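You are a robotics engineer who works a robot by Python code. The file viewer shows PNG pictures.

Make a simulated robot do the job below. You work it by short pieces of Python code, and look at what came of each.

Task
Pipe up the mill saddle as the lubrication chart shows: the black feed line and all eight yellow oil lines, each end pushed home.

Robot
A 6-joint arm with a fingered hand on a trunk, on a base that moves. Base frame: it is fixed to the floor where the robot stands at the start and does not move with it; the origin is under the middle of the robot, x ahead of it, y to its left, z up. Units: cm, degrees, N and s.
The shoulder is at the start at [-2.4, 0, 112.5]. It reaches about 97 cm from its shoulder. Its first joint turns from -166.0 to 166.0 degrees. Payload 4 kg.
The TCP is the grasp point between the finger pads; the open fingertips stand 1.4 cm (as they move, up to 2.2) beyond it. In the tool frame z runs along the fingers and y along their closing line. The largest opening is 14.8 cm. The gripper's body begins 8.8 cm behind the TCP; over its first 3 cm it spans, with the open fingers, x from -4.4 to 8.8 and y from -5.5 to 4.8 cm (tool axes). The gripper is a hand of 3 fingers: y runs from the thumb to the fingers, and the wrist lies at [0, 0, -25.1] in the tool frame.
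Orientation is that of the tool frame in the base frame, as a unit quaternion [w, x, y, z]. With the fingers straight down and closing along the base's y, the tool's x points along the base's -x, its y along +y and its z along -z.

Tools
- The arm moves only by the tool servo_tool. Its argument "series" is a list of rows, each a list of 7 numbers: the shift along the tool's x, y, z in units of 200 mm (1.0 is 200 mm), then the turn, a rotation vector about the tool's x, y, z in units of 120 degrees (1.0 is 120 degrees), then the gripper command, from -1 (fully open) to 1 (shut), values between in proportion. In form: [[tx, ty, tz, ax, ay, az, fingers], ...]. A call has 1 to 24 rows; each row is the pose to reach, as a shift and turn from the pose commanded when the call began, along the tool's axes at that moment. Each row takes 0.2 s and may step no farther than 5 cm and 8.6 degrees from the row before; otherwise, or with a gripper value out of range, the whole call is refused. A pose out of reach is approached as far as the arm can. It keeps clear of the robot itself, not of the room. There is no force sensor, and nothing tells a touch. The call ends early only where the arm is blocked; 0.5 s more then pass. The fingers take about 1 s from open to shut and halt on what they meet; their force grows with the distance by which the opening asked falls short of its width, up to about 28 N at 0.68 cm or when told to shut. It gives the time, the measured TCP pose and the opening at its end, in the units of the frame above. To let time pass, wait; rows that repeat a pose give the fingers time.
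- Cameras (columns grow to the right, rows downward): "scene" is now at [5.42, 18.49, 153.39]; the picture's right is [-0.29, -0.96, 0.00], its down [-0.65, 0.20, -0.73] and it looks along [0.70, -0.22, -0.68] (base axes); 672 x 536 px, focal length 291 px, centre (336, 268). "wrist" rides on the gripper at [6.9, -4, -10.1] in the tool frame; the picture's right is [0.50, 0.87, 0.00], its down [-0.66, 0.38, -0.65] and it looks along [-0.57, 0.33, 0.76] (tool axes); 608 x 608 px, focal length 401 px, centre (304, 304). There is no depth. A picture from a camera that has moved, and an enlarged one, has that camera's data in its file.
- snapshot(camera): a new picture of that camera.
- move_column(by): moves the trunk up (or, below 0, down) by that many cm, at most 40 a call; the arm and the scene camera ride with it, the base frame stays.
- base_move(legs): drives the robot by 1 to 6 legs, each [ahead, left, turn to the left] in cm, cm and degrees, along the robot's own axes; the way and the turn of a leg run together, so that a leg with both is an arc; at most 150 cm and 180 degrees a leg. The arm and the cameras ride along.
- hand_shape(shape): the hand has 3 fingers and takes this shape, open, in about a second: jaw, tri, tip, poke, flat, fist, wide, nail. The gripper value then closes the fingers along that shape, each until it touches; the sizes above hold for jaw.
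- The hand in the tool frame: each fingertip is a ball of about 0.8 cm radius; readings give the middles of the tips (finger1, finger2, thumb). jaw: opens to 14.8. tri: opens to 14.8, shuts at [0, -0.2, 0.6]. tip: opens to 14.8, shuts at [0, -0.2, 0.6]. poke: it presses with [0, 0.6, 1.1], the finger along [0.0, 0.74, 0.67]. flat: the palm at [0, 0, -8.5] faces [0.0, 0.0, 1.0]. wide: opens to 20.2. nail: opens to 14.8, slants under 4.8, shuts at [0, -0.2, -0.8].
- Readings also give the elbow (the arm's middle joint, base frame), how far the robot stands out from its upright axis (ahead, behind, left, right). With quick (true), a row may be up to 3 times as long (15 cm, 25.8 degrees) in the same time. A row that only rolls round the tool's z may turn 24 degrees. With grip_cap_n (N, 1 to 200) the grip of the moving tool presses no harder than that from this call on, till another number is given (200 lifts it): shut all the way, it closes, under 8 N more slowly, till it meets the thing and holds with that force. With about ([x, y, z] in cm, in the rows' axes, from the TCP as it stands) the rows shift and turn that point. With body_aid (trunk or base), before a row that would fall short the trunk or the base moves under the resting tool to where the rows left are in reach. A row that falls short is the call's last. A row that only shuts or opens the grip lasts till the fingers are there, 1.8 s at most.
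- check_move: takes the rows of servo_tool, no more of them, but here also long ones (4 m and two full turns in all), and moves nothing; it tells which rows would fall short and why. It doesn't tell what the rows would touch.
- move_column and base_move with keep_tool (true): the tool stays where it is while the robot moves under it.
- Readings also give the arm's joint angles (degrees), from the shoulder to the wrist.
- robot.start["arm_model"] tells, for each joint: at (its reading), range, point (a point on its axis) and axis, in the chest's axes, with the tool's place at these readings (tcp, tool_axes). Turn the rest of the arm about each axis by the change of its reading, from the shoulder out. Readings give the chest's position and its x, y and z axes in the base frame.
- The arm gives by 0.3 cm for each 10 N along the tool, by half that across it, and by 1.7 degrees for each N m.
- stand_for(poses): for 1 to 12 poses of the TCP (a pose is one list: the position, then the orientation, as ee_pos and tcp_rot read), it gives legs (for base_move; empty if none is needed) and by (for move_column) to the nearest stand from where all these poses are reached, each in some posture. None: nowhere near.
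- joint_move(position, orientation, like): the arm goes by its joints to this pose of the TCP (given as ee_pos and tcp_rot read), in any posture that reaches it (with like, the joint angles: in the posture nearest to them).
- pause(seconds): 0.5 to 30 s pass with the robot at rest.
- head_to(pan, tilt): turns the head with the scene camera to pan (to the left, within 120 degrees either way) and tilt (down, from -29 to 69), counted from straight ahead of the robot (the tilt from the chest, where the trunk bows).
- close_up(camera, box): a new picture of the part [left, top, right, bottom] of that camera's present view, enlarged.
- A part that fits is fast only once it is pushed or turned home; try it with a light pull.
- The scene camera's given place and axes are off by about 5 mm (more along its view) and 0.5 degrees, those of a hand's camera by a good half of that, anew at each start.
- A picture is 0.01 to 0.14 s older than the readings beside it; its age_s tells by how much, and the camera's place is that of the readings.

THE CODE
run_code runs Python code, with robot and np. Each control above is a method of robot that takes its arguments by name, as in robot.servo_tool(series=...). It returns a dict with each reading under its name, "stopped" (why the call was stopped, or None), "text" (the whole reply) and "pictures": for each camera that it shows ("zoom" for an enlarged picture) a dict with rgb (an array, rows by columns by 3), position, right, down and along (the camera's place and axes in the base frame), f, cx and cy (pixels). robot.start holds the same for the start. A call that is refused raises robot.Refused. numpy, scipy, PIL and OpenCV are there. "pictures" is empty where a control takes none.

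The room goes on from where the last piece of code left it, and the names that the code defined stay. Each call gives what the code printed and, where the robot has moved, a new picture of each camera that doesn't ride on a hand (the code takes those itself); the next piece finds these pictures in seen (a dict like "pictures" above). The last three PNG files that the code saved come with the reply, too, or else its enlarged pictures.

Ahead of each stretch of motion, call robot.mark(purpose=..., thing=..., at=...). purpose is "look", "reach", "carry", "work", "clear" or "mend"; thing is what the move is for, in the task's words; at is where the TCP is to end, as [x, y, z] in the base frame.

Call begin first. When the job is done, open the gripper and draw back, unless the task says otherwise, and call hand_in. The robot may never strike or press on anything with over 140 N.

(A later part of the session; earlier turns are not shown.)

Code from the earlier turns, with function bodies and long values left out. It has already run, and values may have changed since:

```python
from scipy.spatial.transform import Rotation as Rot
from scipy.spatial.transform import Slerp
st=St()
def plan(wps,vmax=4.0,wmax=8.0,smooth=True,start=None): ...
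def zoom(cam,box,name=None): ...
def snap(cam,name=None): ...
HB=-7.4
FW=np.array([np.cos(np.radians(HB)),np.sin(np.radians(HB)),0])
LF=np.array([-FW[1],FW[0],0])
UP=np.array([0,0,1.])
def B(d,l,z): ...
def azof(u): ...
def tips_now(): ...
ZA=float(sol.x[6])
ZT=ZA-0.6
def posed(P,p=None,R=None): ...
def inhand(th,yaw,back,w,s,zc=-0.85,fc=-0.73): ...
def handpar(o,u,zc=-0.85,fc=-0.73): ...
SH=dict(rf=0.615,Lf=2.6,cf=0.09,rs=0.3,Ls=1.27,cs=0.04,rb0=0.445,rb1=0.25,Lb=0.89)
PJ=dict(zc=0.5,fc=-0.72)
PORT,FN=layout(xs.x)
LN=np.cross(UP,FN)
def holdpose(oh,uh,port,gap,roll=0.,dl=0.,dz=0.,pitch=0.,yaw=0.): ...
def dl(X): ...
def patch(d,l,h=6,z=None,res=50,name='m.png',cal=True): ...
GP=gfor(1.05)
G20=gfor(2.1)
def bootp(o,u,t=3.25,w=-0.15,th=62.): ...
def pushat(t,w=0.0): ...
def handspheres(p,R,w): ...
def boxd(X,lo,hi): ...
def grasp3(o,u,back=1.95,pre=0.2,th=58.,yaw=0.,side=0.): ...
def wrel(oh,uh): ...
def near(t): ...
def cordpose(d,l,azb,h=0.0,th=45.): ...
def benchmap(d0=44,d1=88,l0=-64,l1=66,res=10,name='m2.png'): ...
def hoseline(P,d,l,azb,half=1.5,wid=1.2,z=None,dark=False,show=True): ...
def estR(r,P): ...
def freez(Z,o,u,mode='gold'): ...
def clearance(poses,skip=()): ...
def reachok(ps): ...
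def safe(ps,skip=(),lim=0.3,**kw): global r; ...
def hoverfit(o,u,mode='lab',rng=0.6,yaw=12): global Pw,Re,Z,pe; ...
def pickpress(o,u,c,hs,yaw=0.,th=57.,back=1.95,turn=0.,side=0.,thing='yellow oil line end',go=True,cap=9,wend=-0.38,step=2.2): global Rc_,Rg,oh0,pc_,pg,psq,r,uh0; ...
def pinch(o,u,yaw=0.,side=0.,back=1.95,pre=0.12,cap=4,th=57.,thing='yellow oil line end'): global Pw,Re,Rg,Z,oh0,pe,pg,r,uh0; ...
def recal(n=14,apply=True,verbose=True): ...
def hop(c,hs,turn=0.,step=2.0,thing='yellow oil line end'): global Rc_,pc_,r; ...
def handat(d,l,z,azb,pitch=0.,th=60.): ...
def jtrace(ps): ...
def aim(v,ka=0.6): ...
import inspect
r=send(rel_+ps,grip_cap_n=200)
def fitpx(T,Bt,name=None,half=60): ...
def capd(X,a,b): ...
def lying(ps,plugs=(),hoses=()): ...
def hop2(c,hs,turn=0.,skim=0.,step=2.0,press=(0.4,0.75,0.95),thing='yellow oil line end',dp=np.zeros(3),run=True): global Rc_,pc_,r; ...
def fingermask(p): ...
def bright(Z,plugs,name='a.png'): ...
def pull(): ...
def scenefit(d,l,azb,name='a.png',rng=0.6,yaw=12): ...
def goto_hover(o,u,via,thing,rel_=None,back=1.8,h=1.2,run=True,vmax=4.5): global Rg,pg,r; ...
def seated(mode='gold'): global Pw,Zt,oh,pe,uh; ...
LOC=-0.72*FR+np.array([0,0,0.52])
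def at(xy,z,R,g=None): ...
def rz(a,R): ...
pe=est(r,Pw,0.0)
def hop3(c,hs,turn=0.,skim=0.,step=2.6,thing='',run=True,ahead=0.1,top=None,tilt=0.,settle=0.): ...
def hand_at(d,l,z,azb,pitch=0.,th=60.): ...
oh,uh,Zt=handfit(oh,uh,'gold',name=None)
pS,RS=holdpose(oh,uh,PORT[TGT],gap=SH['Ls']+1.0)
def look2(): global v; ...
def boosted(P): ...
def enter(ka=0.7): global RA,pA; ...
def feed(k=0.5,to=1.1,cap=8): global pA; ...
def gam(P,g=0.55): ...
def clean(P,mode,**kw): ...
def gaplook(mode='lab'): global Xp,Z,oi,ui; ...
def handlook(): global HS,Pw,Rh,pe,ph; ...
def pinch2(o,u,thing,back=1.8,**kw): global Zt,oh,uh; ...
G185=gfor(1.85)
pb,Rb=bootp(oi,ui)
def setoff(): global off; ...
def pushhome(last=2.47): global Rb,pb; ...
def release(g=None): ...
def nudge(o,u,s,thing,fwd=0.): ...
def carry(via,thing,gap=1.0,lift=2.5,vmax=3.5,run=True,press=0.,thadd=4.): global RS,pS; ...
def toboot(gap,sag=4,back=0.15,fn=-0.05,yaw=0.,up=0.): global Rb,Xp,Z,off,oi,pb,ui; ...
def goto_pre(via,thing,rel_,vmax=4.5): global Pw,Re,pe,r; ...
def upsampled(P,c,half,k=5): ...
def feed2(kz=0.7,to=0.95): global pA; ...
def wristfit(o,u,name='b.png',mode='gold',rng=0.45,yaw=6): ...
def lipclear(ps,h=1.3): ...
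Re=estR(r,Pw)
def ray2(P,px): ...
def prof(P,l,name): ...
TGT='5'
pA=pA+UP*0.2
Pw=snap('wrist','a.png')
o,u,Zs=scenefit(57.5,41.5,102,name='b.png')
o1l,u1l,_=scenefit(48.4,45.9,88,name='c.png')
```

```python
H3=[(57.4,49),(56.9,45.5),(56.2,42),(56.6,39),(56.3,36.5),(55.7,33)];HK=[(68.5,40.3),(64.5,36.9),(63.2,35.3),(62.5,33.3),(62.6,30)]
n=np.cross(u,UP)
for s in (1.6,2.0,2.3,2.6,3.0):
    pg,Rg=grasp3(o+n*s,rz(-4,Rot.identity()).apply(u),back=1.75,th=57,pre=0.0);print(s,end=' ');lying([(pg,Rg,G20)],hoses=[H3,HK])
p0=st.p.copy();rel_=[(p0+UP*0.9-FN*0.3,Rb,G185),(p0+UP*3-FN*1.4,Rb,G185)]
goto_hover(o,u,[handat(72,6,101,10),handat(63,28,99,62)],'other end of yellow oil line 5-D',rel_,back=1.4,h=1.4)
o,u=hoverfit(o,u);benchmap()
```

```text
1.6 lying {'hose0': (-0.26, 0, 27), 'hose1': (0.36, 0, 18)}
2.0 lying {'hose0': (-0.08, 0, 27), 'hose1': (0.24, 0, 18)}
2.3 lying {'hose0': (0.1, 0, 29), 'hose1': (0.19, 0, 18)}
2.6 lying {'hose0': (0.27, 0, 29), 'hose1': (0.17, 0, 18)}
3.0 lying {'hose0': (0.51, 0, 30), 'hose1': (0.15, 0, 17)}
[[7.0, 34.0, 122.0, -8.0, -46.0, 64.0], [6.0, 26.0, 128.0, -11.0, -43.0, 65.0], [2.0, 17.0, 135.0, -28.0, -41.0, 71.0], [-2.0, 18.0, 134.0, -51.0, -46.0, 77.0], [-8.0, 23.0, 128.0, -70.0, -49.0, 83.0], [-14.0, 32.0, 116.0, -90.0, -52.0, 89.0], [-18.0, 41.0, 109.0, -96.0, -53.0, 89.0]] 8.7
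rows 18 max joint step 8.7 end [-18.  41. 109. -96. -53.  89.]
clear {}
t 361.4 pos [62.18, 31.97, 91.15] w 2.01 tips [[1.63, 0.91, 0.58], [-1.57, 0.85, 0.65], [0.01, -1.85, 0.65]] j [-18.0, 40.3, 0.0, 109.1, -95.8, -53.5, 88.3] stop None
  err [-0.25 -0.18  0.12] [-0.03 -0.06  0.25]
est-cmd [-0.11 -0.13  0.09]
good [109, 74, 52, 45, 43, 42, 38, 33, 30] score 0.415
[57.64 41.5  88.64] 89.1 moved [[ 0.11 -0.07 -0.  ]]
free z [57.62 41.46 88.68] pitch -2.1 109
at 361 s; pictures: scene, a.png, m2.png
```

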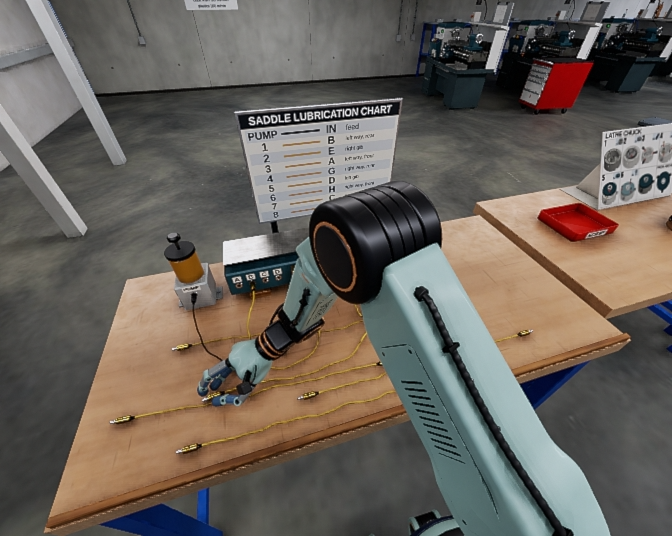

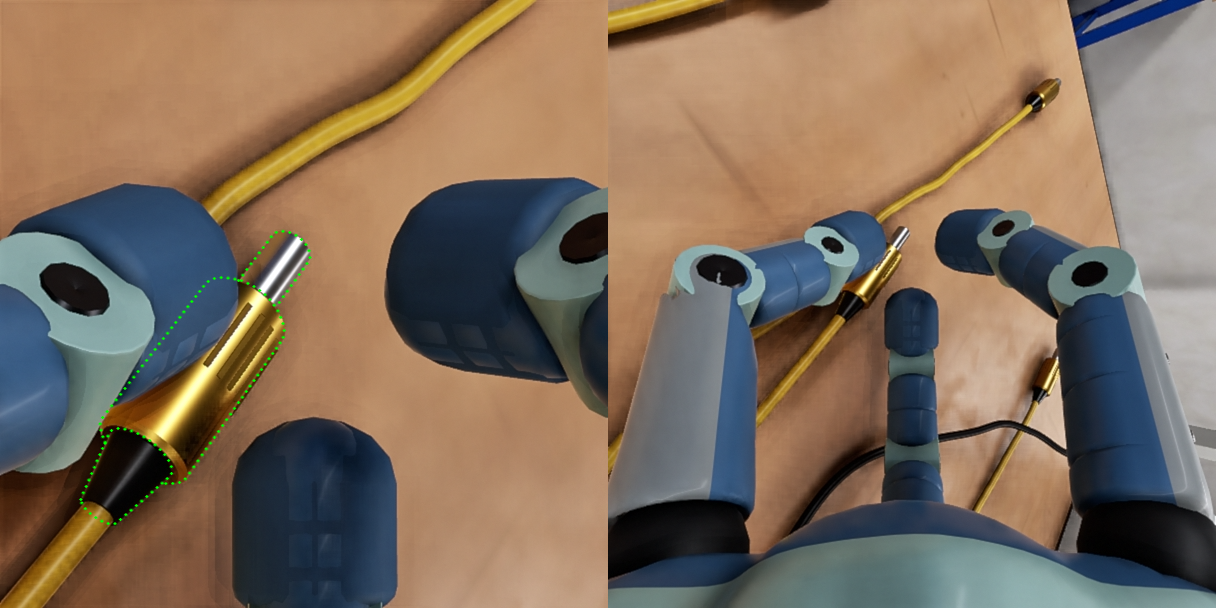

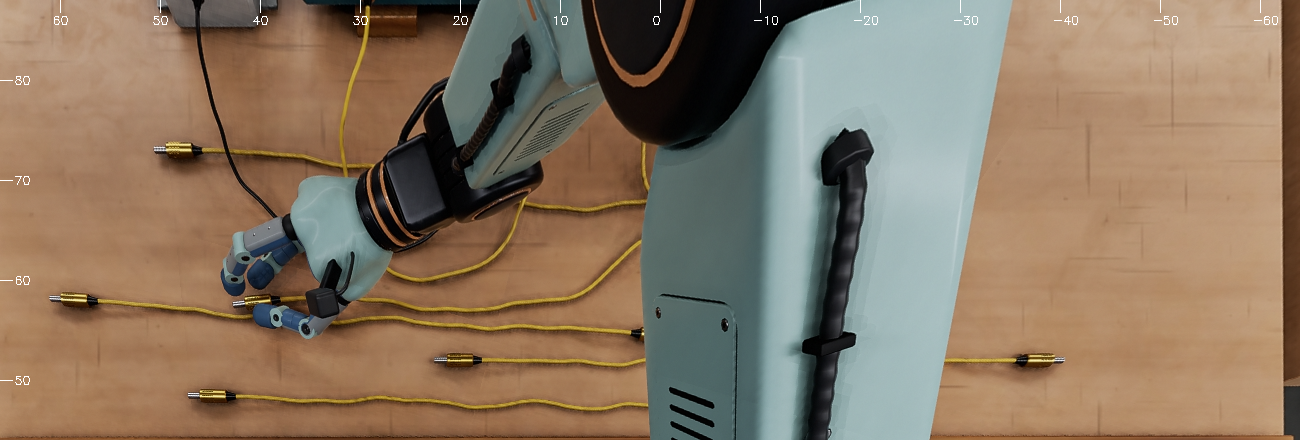

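```python
u[2]=0;u/=np.linalg.norm(u);o[2]=ZA
src=inspect.getsource(nudge).replace("ZT+1.3,R","ZT+1.36,R").replace("ZT+1.45,R","ZT+1.48,R");exec(src)
o,u=nudge(o,u,2.35,'other end of yellow oil line 5-D')
```

```text
rows 5 max joint step 3.4 end [-17.  43. 105. -96. -53.  90.]
clear {}
t 362.8 pos [64.96, 31.74, 90.17] w 2.01 tips [[1.63, 0.91, 0.58], [-1.57, 0.85, 0.65], [0.01, -1.85, 0.65]] j [-17.3, 42.8, 0.0, 105.0, -95.8, -53.2, 90.2] stop None
  err [ 0.14 -0.09 -0.16] [-0.14 -0.1   0.11]
est-cmd [ 0.05 -0.09 -0.02]
good [97, 96, 55, 50, 43, 37, 36, 36, 35] score 0.333
[60.64 41.38 88.64] 68.5 moved [[-0.36 -0.65 -0.  ]]
free z [60.64 41.36 88.65] pitch -1.3 107
at 363 s; pictures: scene, a.png
```

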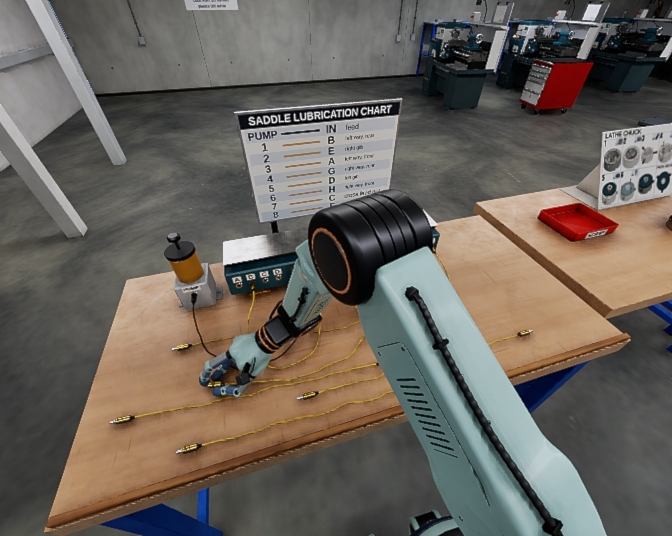

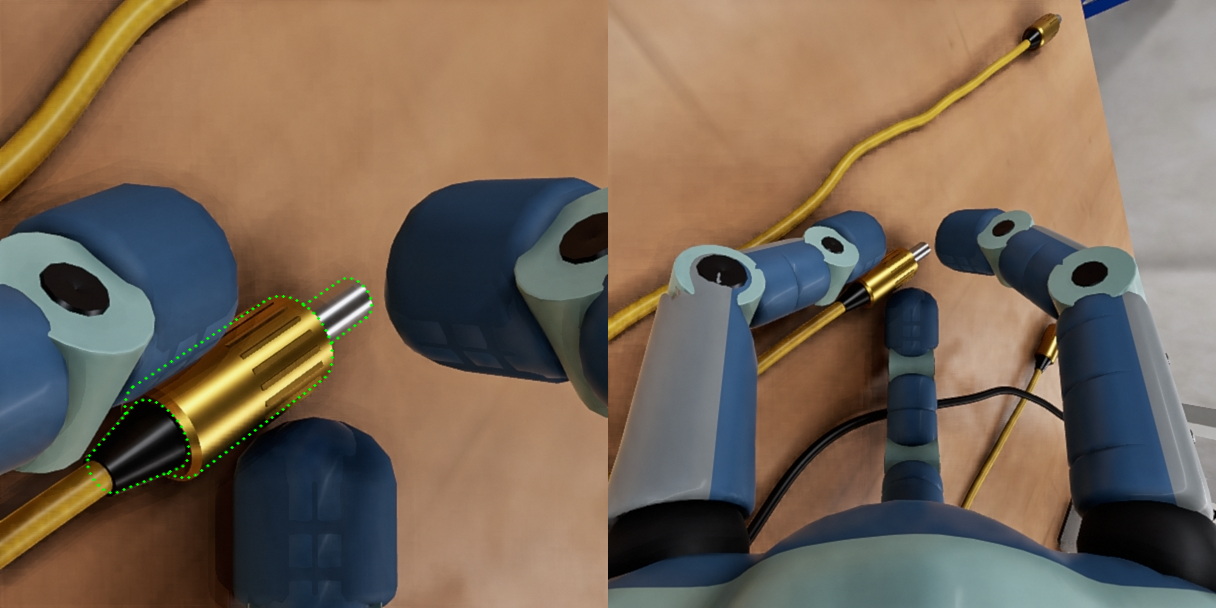

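```python
u[2]=0;u/=np.linalg.norm(u);o[2]=ZA;n=np.cross(u,UP);Pp=posed(Pw,pe,Re)
for l in (42,40): hoseline(Pp,56.4,l,95,half=1.0,wid=1.0)
for s,a in ((0,0),(0,6),(0.3,6),(0.5,8),(0.8,0),(0.8,10)):
    uu=rz(a,Rot.identity()).apply(u);pg,Rg=grasp3(o-u*1.75+uu*1.75+n*s,uu,back=1.75,th=57,pre=0.0);print(s,a,end=' ');lying([(pg,Rg,G20)],hoses=[H3,HK])
```

```text
hose: n 21 range [-1.  1.] off -0.09 slope -3.6 width 0.43 rms 0.034
  at [56.49 42.01 88.27] az 84.0
hose: n 21 range [-1.  1.] off -0.33 slope 1.2 width 0.43 rms 0.021
  at [56.72 40.03 88.27] az 88.8
0 0 lying {'hose0': (-0.11, 0, 27), 'hose1': (0.22, 0, 18)}
0 6 lying {'hose0': (-0.03, 0, 29), 'hose1': (0.17, 0, 18)}
0.3 6 lying {'hose0': (0.07, 0, 29), 'hose1': (0.13, 0, 17)}
0.5 8 lying {'hose0': (0.23, 0, 30), 'hose1': (0.03, 0, 17)}
0.8 0 lying {'hose0': (0.18, 0, 30), 'hose1': (-0.02, 0, 17)}
0.8 10 lying {'hose0': (0.41, 0, 30), 'hose1': (-0.05, 0, 17)}
at 363 s; pictures: none, as the robot has not moved
```

```python
uu=rz(9,Rot.identity()).apply(u);R=grasp3(o,uu,th=57)[1];d_=(pe-st.p)*0.5;c=o-u*2.3-d_;nn=np.cross(uu,UP)
ps=[at(c,ZT+1.36,Slerp([0,1],Rot.concatenate([st.R,R]))(0.6),G20),at(c+nn*0.55,ZT+1.33,R,G20),at(c+nn*1.1,ZT+1.33,R,G20),at(c+nn*0.55+uu*0.5,ZT+1.4,R,G20)]
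safe(ps);o,u=hoverfit(o+n*0.4,uu,rng=0.6,yaw=15)
u[2]=0;u/=np.linalg.norm(u);o[2]=ZA;pg,Rg=grasp3(o,u,back=1.75,th=57,pre=0.0);lying([(pg,Rg,G20)],hoses=[H3,HK])
```

```text
rows 4 max joint step 9.2 end [-18.  40. 112. -81. -49.  84.]
clear {}
t 364.0 pos [65.39, 31.46, 90.29] w 2.01 tips [[1.63, 0.91, 0.58], [-1.57, 0.85, 0.65], [0.01, -1.85, 0.65]] j [-18.3, 40.4, 0.0, 112.0, -80.8, -48.8, 83.6] stop None
  err [ 0.17  0.02 -0.04] [-0.05 -0.18 -0.04]
est-cmd [ 0.1  -0.03 -0.  ]
good [88, 68, 64, 63, 57, 48, 47, 45, 29] score 0.382
[61.29 41.33 88.65] 70.0 moved [[ 0.09 -0.25  0.  ]]
free z [61.16 41.19 88.81] pitch -1.6 90
lying {'hose0': (0.09, 0, 29), 'hose1': (0.05, 0, 17)}
at 364 s; pictures: scene, a.png
```

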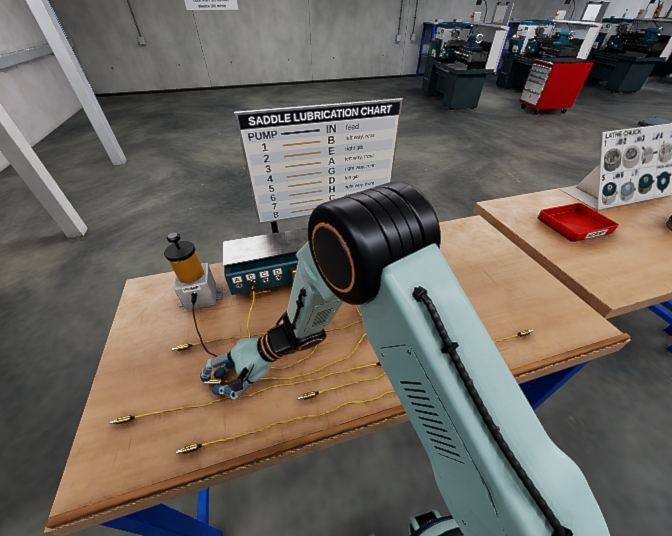

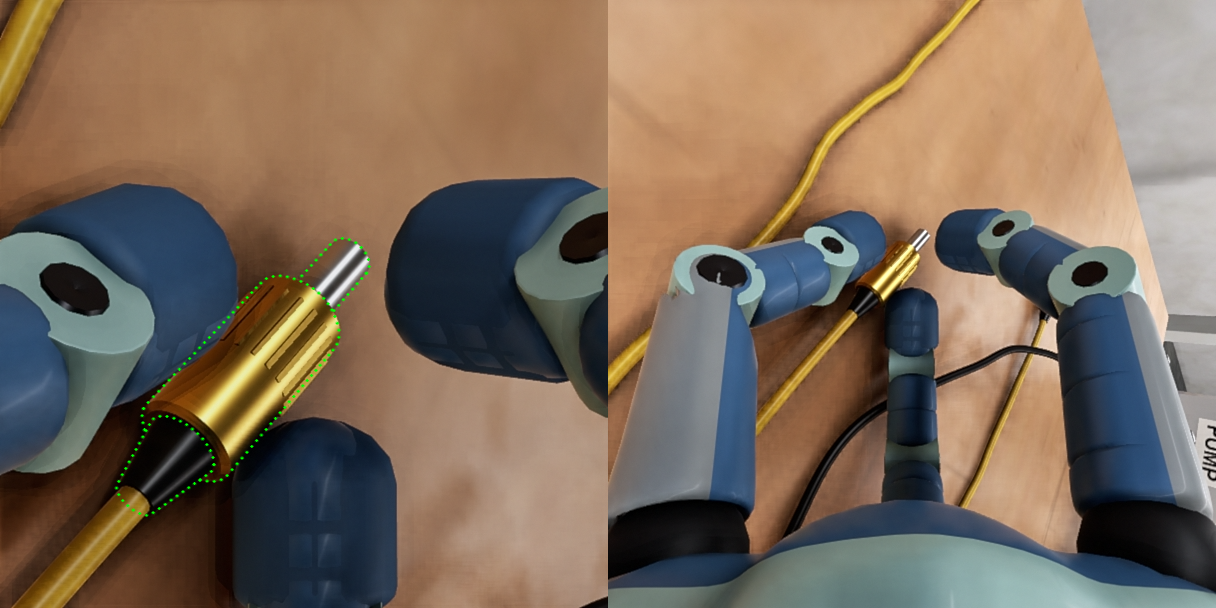

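```python
o=B(61.25,41.28,ZA)
pinch2(o,u,'other end of yellow oil line 5-D',back=1.75)
def hop4(c,hs,turn=0.,thing='',run=True,settle=0.08,first=1.2,deep=0.08,tilt=0.):
    t=tips_now();uw=Re.apply(uh);pin=oh+uh*(((t[1]+t[2])/2-oh)@uh);a0=st.p+st.R.apply(pin);R0=st.R;lft=np.cross(UP,uw);lft/=np.linalg.norm(lft)
    lag=(pe-st.p)*0.4;lag[2]=0;D=c-lag-a0;D[2]=0;L=np.linalg.norm(D);first=min(first,L*0.15)
    z0=(st.p+R0.apply(LOC))[2]-ZT;top=hs+1.4;rows=([(0,z0-settle)] if settle else [])+[(0,z0+0.65),(first,min(top,z0+1.45))]
    n=2
    while (L-first)/(n-0.55)>4.85 or abs(turn)*(1-first/L)/(n-0.55)>7.5: n+=1
    rows+=[(first+(L-first)*f,top) for f in np.cumsum([0.95]+[1]*(n-2)+[0.5])/(n-0.55)]+[(L,hs+0.85),(L,hs+0.4),(L,hs+0.15-deep)]
    ps=[]
    for s,z in rows:
        R=rz(turn*s/L,Rot.from_rotvec(lft*tilt*s/L,degrees=True)*R0);q=a0+D*s/L-R.apply(pin);q[2]=ZT+z-R.apply(LOC)[2];ps.append((q,R,GP))
    print(np.round(rows,2).tolist())
    if not run: reachok(ps);return ps
    robot.mark(purpose='carry',thing=thing+' (seat it deeper in the fingers)',at=ps[-1][0].tolist());safe(ps);seated();print('width',r['width'])
ps=hop4(o1l-u1l*1.3+FW*0.03+LF*0.08,1.2,turn=0,run=False,first=1.6);print(lipclear(ps,1.5))
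```

```text
rows 5 max joint step 14.0 end [-20.  40. 117. -66. -47.  76.]
clear {}
t 365.4 pos [65.22, 31.36, 89.6] w 1.43 tips [[0.82, 0.55, 0.47], [-1.04, 0.88, 0.51], [0.03, -1.31, 0.54]] j [-20.0, 39.7, 0.0, 117.0, -66.5, -47.1, 76.4] stop None
  err [-0.11 -0.01 -0.03] [ 0.31  0.02 -0.15]
lag [-0.1  -0.04  0.01] tips [[-1.09, 0.07, 1.46], [-1.79, -1.16, 0.26], [-1.87, 1.27, 0.06]] half 1.22 R1 0.84 swivel 0.18
s0 0.10 th,yaw,back,w,s [58.2  -0.39  1.94  0.18  0.12] {'good': 94, 'spigot': 30, 'of': 105} [94, 87, 63, 46, 44, 42]
tips rel plug [[-1.18, 0.04, 1.55], [-1.87, -1.2, 0.34], [-1.93, 1.23, 0.12]]
width 1.43
[[0.0, 0.62], [0.0, 1.35], [1.6, 2.15], [6.19, 2.6], [11.03, 2.6], [13.45, 2.6], [13.45, 2.05], [13.45, 1.6], [13.45, 1.27]]
rows 9 max joint step 9.5 end [-35.  35. 133. -41. -50.  60.]
-0.3
at 365 s; pictures: scene, a.png
```

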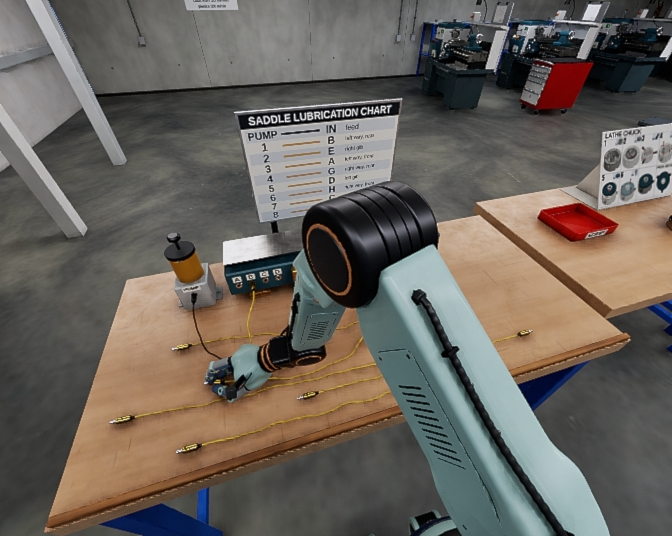

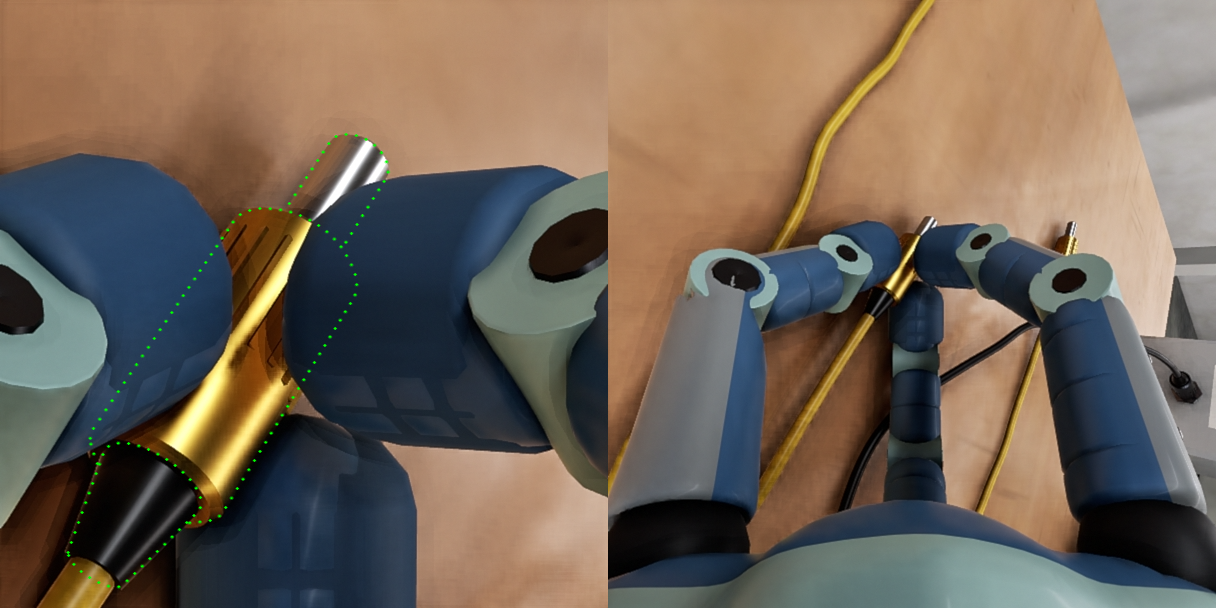

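```python
def lipclear(ps,h=1.5):
    m=9
    for p,R,g in ps:
        X,rad=handspheres(p,R,(1-g)*7.4);Y=np.c_[X@FW,X@LF,X[:,2]];m=min(m,(boxd(Y,np.array([42.45,-63,80]),np.array([43.7,70,ZT+h]))-rad).min())
    return round(m,2)
cR=o1l-u1l*1.3+FW*0.03+LF*0.08
ps=hop4(cR,1.2,turn=20,run=False,first=1.6);print(lipclear(ps))
hop4(cR,1.2,turn=20,first=1.6,thing='other end of yellow oil line 5-D');benchmap()
```

```text
[[0.0, 0.62], [0.0, 1.35], [1.6, 2.15], [6.19, 2.6], [11.03, 2.6], [13.45, 2.6], [13.45, 2.05], [13.45, 1.6], [13.45, 1.27]]
rows 9 max joint step 3.8 end [-28.  38. 122. -77. -49.  74.]
0.53
[[0.0, 0.62], [0.0, 1.35], [1.6, 2.15], [6.19, 2.6], [11.03, 2.6], [13.45, 2.6], [13.45, 2.05], [13.45, 1.6], [13.45, 1.27]]
rows 9 max joint step 3.8 end [-28.  38. 122. -77. -49.  74.]
clear {}
t 367.7 pos [53.54, 37.67, 90.37] w 1.52 tips [[1.12, 0.65, 0.44], [-1.17, 0.81, 0.51], [0.03, -1.31, 0.54]] j [-28.3, 37.6, 0.0, 122.5, -76.9, -49.6, 74.3] stop None
  err [-0.08 -0.25  0.17] [ 0.16 -0.08  0.05]
lag [ 0.   -0.18  0.13]
s0 0.07 th,yaw,back,w,s [61.16 -0.93  2.12 -0.5   0.07] {'good': 96, 'spigot': 27, 'of': 102} [96, 95, 95, 95, 72, 36]
tips rel plug [[-1.18, 0.12, 1.15], [-2.05, -1.21, -0.61], [-2.06, 1.2, -0.53]]
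width 1.52
at 368 s; pictures: scene, a.png, m2.png
```

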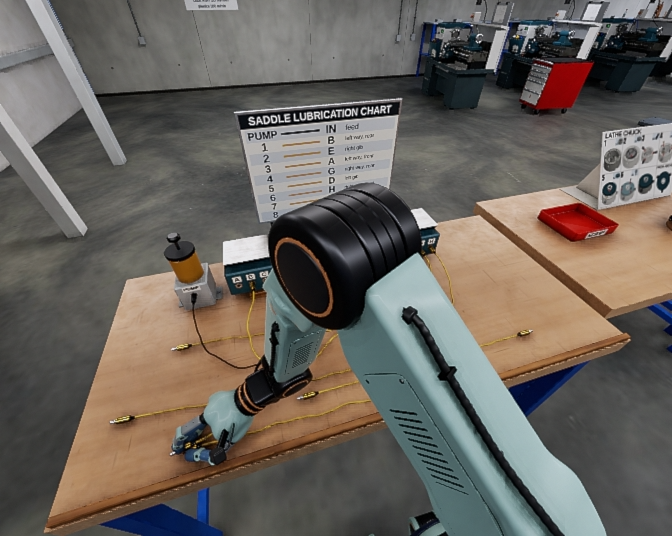

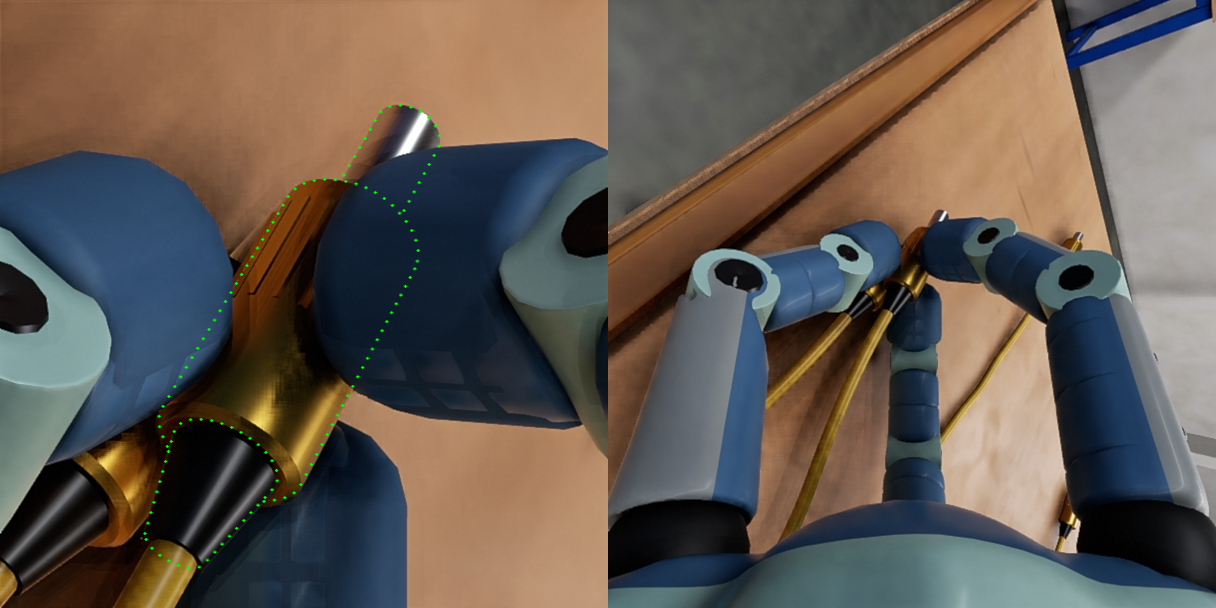

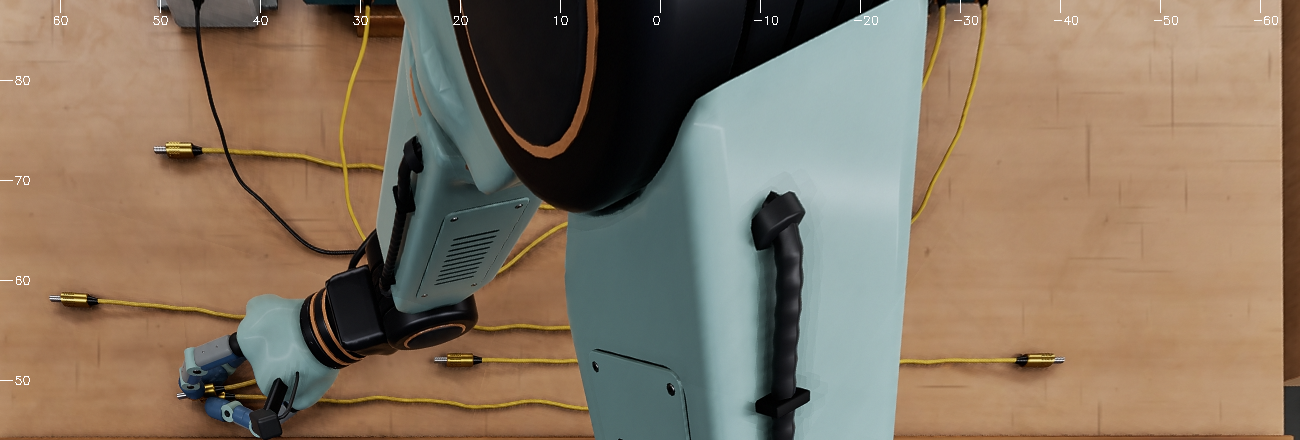

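```python
import inspect
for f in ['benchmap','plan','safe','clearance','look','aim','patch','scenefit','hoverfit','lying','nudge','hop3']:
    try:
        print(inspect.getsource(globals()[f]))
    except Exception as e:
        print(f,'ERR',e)
print(dl(st.p),st.g)
benchmap()
```

```text
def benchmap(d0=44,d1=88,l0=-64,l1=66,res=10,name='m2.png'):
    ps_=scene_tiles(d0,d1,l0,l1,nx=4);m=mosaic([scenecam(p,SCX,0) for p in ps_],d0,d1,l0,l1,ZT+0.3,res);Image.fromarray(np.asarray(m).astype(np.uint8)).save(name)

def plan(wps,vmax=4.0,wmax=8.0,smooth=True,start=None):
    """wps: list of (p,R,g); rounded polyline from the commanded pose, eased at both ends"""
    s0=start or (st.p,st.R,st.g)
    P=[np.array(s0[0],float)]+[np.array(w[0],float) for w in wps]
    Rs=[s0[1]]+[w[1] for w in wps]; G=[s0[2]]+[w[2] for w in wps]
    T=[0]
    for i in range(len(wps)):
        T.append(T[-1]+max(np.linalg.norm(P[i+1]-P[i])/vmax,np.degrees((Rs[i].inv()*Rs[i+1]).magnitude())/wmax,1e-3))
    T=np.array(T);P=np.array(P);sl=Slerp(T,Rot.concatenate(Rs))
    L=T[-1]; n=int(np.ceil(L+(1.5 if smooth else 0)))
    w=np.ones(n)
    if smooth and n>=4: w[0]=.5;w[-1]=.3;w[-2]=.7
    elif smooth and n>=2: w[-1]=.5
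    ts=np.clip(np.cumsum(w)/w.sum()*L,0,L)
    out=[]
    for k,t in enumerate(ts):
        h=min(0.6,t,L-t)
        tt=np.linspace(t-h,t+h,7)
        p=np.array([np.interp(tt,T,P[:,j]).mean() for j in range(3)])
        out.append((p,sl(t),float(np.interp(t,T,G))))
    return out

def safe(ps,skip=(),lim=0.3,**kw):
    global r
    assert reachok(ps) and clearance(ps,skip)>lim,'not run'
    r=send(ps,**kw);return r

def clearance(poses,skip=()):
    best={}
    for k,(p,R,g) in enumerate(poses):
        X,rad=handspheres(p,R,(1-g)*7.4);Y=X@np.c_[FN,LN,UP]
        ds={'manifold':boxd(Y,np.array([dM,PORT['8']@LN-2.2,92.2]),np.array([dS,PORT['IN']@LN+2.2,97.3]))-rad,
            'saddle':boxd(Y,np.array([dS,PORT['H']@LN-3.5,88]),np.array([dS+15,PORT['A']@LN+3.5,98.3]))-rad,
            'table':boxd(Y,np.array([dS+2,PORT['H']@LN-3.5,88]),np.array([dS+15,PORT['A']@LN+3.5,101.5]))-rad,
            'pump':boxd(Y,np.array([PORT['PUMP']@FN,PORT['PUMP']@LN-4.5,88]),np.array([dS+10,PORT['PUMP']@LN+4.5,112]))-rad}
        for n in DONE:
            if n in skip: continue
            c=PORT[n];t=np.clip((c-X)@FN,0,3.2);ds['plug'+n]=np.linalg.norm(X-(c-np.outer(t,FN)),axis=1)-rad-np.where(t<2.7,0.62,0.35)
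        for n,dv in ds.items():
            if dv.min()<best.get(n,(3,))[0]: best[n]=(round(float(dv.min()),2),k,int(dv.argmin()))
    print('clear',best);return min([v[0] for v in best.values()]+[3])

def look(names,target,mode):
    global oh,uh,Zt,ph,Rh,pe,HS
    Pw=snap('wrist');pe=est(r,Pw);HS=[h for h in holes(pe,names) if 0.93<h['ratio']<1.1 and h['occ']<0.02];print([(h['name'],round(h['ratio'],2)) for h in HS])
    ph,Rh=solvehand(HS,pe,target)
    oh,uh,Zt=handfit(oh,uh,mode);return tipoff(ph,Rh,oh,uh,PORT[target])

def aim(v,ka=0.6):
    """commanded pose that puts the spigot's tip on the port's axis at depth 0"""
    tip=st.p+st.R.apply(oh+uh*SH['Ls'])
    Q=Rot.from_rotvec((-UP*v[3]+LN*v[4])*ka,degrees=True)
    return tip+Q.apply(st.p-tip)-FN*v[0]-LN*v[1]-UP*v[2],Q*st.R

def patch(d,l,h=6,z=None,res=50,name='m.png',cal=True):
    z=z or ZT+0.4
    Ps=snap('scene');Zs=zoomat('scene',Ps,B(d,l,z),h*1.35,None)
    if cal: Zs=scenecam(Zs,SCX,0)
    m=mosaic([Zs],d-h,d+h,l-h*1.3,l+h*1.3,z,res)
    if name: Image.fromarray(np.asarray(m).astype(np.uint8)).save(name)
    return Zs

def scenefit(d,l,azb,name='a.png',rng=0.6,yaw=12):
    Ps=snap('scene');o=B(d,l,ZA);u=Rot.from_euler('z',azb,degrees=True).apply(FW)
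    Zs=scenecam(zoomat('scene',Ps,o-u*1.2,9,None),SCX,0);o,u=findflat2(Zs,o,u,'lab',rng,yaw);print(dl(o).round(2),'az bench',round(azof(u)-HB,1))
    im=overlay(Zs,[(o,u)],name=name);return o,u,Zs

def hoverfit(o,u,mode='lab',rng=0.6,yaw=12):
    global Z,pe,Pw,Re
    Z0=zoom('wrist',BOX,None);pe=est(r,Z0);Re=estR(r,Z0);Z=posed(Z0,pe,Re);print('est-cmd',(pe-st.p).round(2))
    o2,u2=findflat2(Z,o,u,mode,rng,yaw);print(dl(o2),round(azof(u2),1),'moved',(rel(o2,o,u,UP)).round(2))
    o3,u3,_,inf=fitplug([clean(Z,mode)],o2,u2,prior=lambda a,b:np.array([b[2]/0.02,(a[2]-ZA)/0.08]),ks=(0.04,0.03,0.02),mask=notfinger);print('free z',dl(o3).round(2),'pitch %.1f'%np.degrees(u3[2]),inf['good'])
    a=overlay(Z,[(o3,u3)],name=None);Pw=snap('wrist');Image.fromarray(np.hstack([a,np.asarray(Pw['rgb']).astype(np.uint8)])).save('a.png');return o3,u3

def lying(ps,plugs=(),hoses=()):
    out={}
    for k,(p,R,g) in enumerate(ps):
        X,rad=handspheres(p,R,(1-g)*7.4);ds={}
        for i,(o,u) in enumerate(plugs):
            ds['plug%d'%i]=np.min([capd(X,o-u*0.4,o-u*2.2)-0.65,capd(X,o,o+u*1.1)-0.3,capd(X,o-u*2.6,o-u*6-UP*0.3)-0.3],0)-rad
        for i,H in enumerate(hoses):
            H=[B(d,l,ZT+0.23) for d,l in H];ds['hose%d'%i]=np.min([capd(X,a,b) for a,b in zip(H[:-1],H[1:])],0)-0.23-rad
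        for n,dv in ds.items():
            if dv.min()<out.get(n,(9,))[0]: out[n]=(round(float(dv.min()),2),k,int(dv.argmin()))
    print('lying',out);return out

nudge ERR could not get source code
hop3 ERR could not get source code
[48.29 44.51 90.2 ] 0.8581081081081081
at 368 s; pictures: m2.png
```

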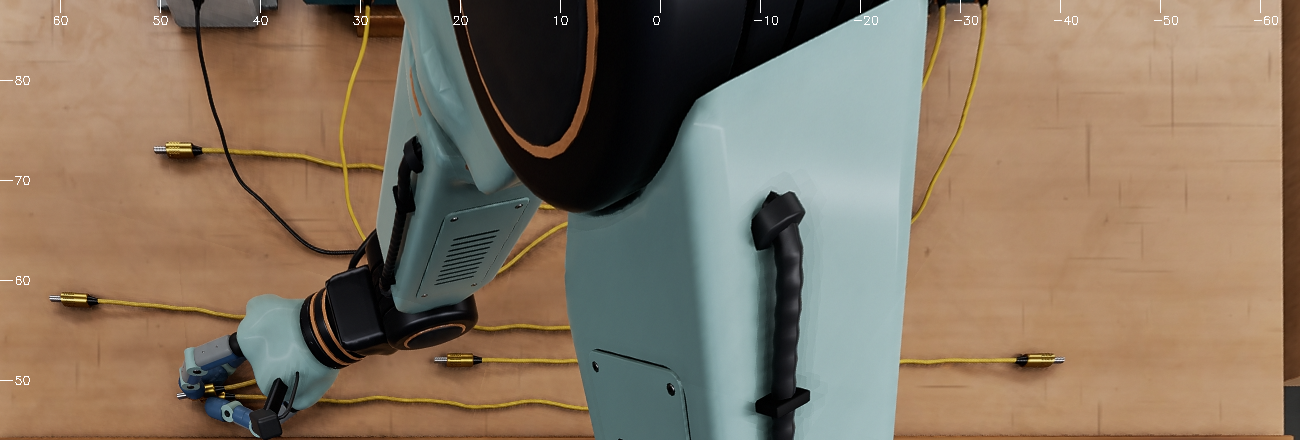

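```python
def carry(via,thing,gap=1.0,lift=2.5,vmax=3.5,run=True,press=0.,thadd=4.,roll=0.):
    global pS,RS
    hp=handpar(oh,uh,**PJ);hp[0]=min(max(hp[0],hp[0]+thadd),max(hp[0],69));o_,u_=inhand(*hp,**PJ)
    pS,RS=holdpose(o_,u_,PORT[TGT],gap=SH['Ls']+gap,roll=roll)
    wps=[(st.p+UP*lift,st.R,GP)]+via+[(pS-FN*3.5+UP*1.0,RS,GP),(pS,RS,GP)]
    ps=([(st.p-UP*press,st.R,GP)] if press else [])+plan(wps,vmax=vmax,wmax=7);Q,mx,em=jtrace(ps);print(Q.round(0)[::3].tolist(),round(mx,1))
    if not run: print(reachok(ps));clearance(ps);return ps
    robot.mark(purpose='carry',thing=thing,at=pS.tolist());safe(ps,grip_cap_n=5,lim=0.0);look2()
TGT='D'
print(handpar(oh,uh,**PJ), dl(st.p+st.R.apply(oh)), azof(st.R.apply(uh))-HB)
via=[handat(50,62.5,96,100),handat(58,54,102,72),handat(68,35,102,30)]
ps=carry(via,'x',run=False)
print(np.array([dl(p) for p,R,g in ps]).round(1).tolist())
```

```text
[61.16 -0.93  2.12 -0.5   0.07] [48.1  46.68 89.67] 97.236258897108
[[-28.0, 38.0, 122.0, -77.0, -50.0, 74.0], [-35.0, 36.0, 116.0, -79.0, -46.0, 85.0], [-42.0, 41.0, 100.0, -84.0, -43.0, 99.0], [-41.0, 33.0, 107.0, -67.0, -35.0, 94.0], [-38.0, 25.0, 117.0, -39.0, -30.0, 78.0], [-33.0, 21.0, 125.0, -9.0, -31.0, 60.0], [-29.0, 23.0, 126.0, 13.0, -38.0, 49.0], [-25.0, 33.0, 121.0, 28.0, -48.0, 47.0], [-22.0, 40.0, 112.0, 31.0, -47.0, 45.0]] 10.7
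rows 24 max joint step 10.7 end [-22.  40. 112.  31. -47.  45.]
True
clear {'plugIN': (2.37, 23, 18), 'manifold': (2.54, 23, 12), 'saddle': (2.67, 23, 0)}
[[48.3, 44.7, 91.8], [48.5, 47.1, 93.3], [48.9, 50.5, 94.1], [49.2, 53.9, 94.9], [49.5, 57.2, 95.7], [49.9, 60.5, 96.5], [51.0, 61.3, 97.6], [52.9, 59.3, 99.1], [54.9, 57.2, 100.5], [56.8, 55.1, 102.0], [58.7, 52.6, 102.8], [60.3, 49.5, 102.9], [61.9, 46.4, 102.9], [63.5, 43.4, 102.9], [65.1, 40.3, 102.9], [66.7, 37.2, 102.9], [68.4, 34.3, 102.4], [70.2, 31.7, 101.0], [71.9, 29.1, 99.6], [73.7, 26.5, 98.1], [75.5, 23.9, 96.6], [77.6, 21.8, 95.2], [79.7, 21.4, 94.5], [80.7, 21.4, 94.2]]
at 368 s; pictures: none, as the robot has not moved
```

```python
carry(via,'yellow oil line 5–D, end for port D',press=0.)
```

```text
[[-28.0, 38.0, 122.0, -77.0, -50.0, 74.0], [-35.0, 36.0, 116.0, -79.0, -46.0, 85.0], [-42.0, 41.0, 100.0, -84.0, -43.0, 99.0], [-41.0, 33.0, 107.0, -67.0, -35.0, 94.0], [-38.0, 25.0, 117.0, -39.0, -30.0, 78.0], [-33.0, 21.0, 125.0, -9.0, -31.0, 60.0], [-29.0, 23.0, 126.0, 13.0, -38.0, 49.0], [-25.0, 33.0, 121.0, 28.0, -48.0, 47.0], [-22.0, 40.0, 112.0, 31.0, -47.0, 45.0]] 10.7
rows 24 max joint step 10.7 end [-22.  40. 112.  31. -47.  45.]
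clear {'plugIN': (2.37, 23, 18), 'manifold': (2.54, 23, 12), 'saddle': (2.67, 23, 0)}
t 373.3 pos [82.68, 10.7, 94.25] w 1.16 tips [[0.9, 0.44, 0.43], [-1.1, 0.69, 0.56], [-0.02, -1.45, 0.61]] j [-22.1, 39.8, 0.0, 111.5, 31.0, -47.3, 45.1] stop None
  err [-0.06 -0.16  0.04] [-0.24 -0.12 -0.04]
[('C', np.float64(1.01)), ('D', np.float64(1.01)), ('2', np.float64(1.02))]
dp [-0.08 -0.06 -0.01] dr [-0.06  0.01  0.07] res [-0.2, -0.1, 0.3, 0.2, -0.1, -0.5]
s0 0.01 th,yaw,back,w,s [73.2   1.52  2.08 -0.39  0.01] {'good': 72, 'spigot': 19, 'of': 93} [72, 53, 53, 52, 51, 29]
tip: depth -1.05 left -0.22 up -0.57 yaw -2.4 pitch -8.0
lag [-0.04 -0.14  0.01] width 1.16
at 373 s; pictures: scene, a.png
```

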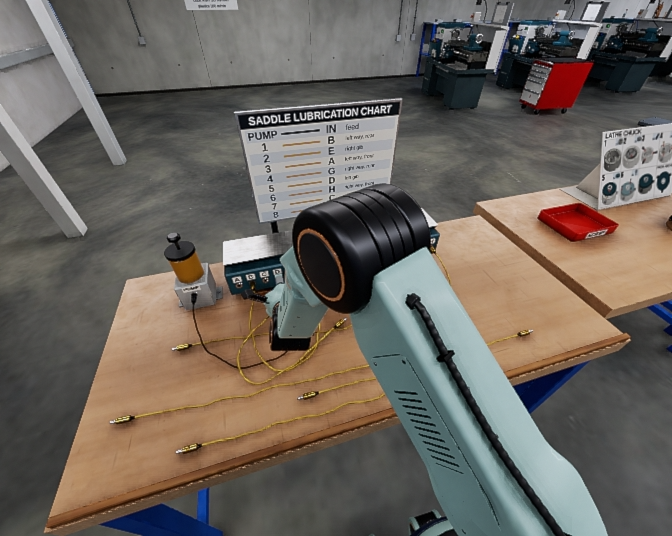

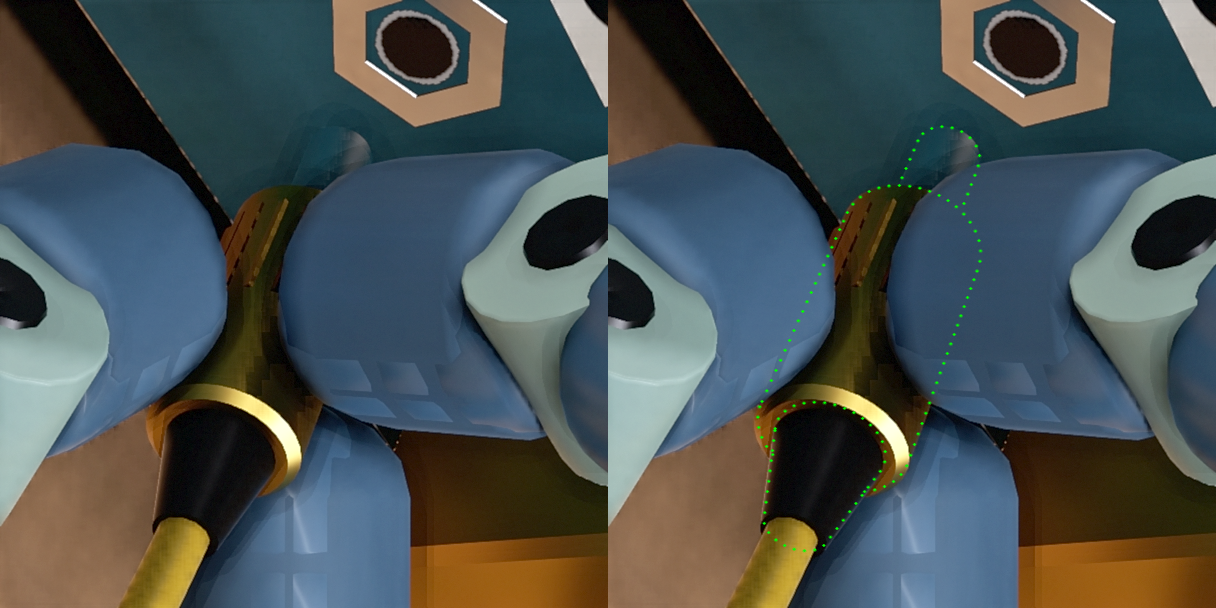

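```python
enter(ka=0.9)
```

```text
rows 3 max joint step 9.7 end [-21.  43. 111.  24. -56.  49.]
clear {'manifold': (1.76, 2, 14), 'saddle': (1.54, 2, 0), 'plugIN': (1.58, 2, 19)}
t 374.2 pos [84.0, 10.79, 94.29] w 1.16 tips [[0.9, 0.44, 0.43], [-1.1, 0.74, 0.64], [-0.02, -1.45, 0.61]] j [-21.1, 43.5, 0.0, 111.0, 24.2, -56.1, 49.5] stop None
  err [-0.    0.01 -0.04] [ 0.11  0.07 -0.04]
[('C', np.float64(1.0)), ('2', np.float64(1.02)), ('3', np.float64(1.02))]
dp [-0.11  0.02 -0.08] dr [-0.03  0.03 -0.04] res [-0.1, 0.0, 0.1, 0.2, 0.0, 0.1]
s0 0.03 th,yaw,back,w,s [73.3   1.11  2.09 -0.39  0.03] {'good': 67, 'spigot': 19, 'of': 78} [67, 67, 62, 58, 54, 50]
tip: depth 0.20 left 0.09 up -0.16 yaw 0.1 pitch -1.0
lag [-0.15 -0.04 -0.13] width 1.16
at 374 s; pictures: scene, a.png
```

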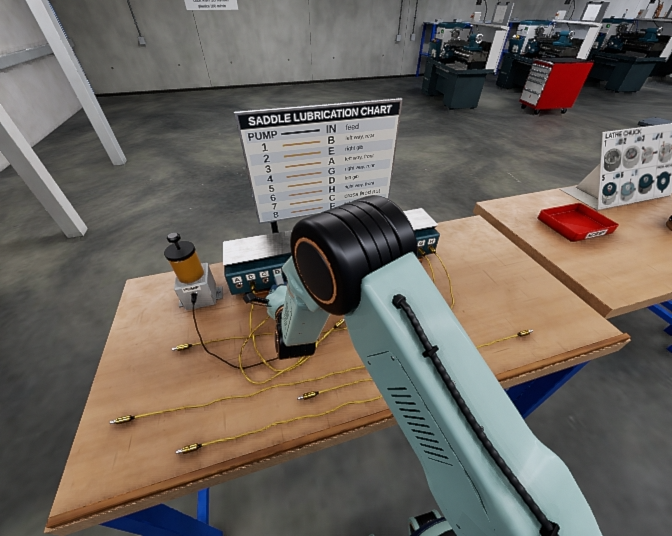

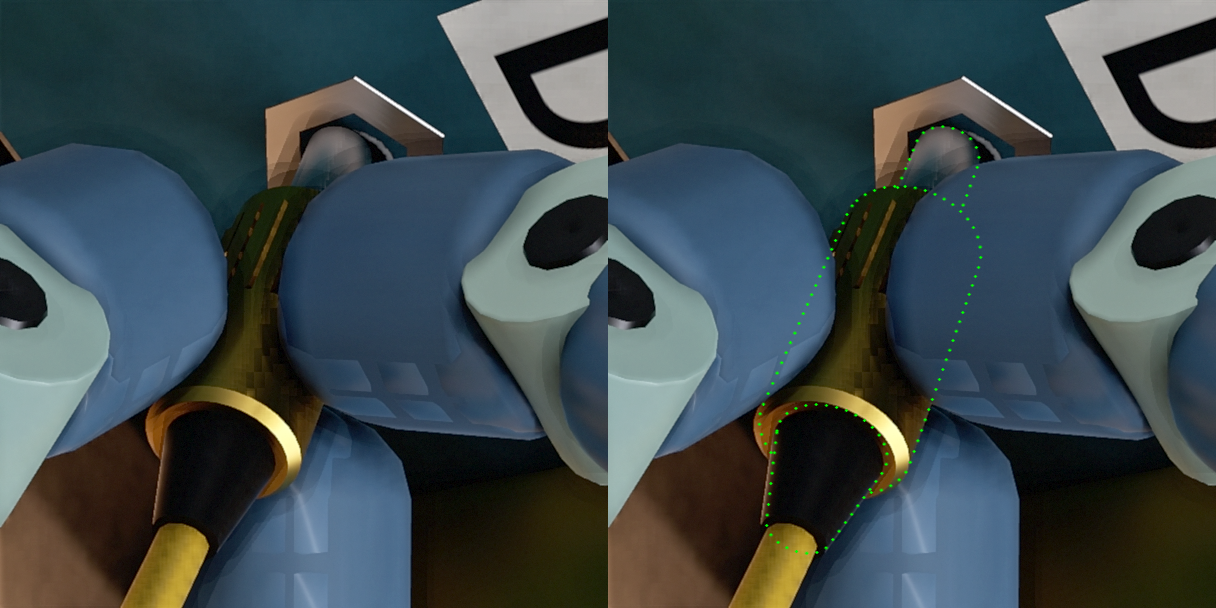

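```python
Zq=zoom('wrist',[270,205,350,285],'a.png')
```

```text
at 374 s; pictures: a.png
```

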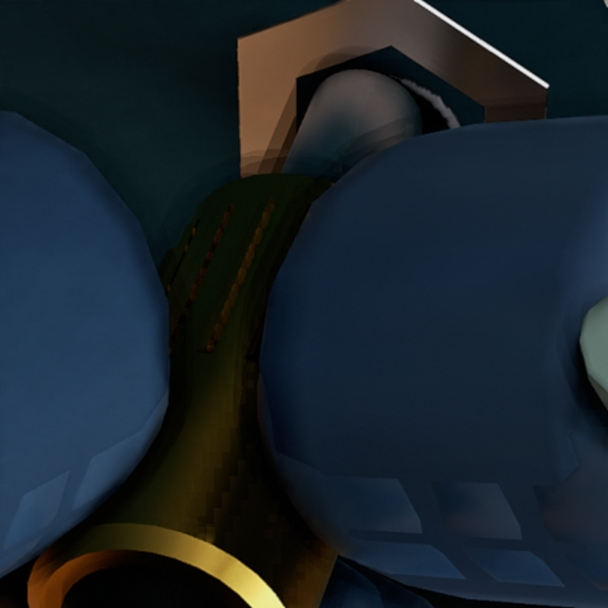

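```python
pA=pA+UP*0.13-LN*0.06
feed2(kz=0.5,to=1.0)
```

```text
tips rel port [[-2.73, 0.23, 1.12], [-2.97, -1.11, -0.38], [-3.07, 1.29, -0.58]]
shift 0.0 -0.02
rows 3 max joint step 0.6 end [-21.  44. 110.  24. -55.  49.]
clear {'manifold': (1.37, 2, 15), 'saddle': (0.89, 2, 0), 'plugIN': (1.22, 2, 19), 'table': (2.89, 2, 0)}
t 375.3 pos [84.53, 10.76, 94.43] w 1.15 tips [[0.5, 0.21, 0.24], [-1.06, 0.89, 0.58], [0.06, -1.27, 0.45]] j [-20.9, 43.5, 0.0, 110.0, 24.1, -55.1, 49.2] stop None
  err [-0.16  0.13 -0.01] [ 0.11  0.07 -0.04]
dp [-0.08 -0.02 -0.06] dr [-0.04  0.02 -0.01] res [-0.0, 0.0, 0.1, 0.1, 0.0, -0.0]
['C', '2', '3'] lag [-0.34  0.05 -0.07] width 1.15
gap 1.39 sag -1.7 yaw -4.4 {'n': 168, 'good': 30, 'rms': 0.0072606794908843565} 0.187
tips [[-1.16, 0.07, 0.91], [-1.06, -1.24, -0.18], [-1.32, 1.05, -0.39]]
at 375 s; pictures: scene, a.png
```

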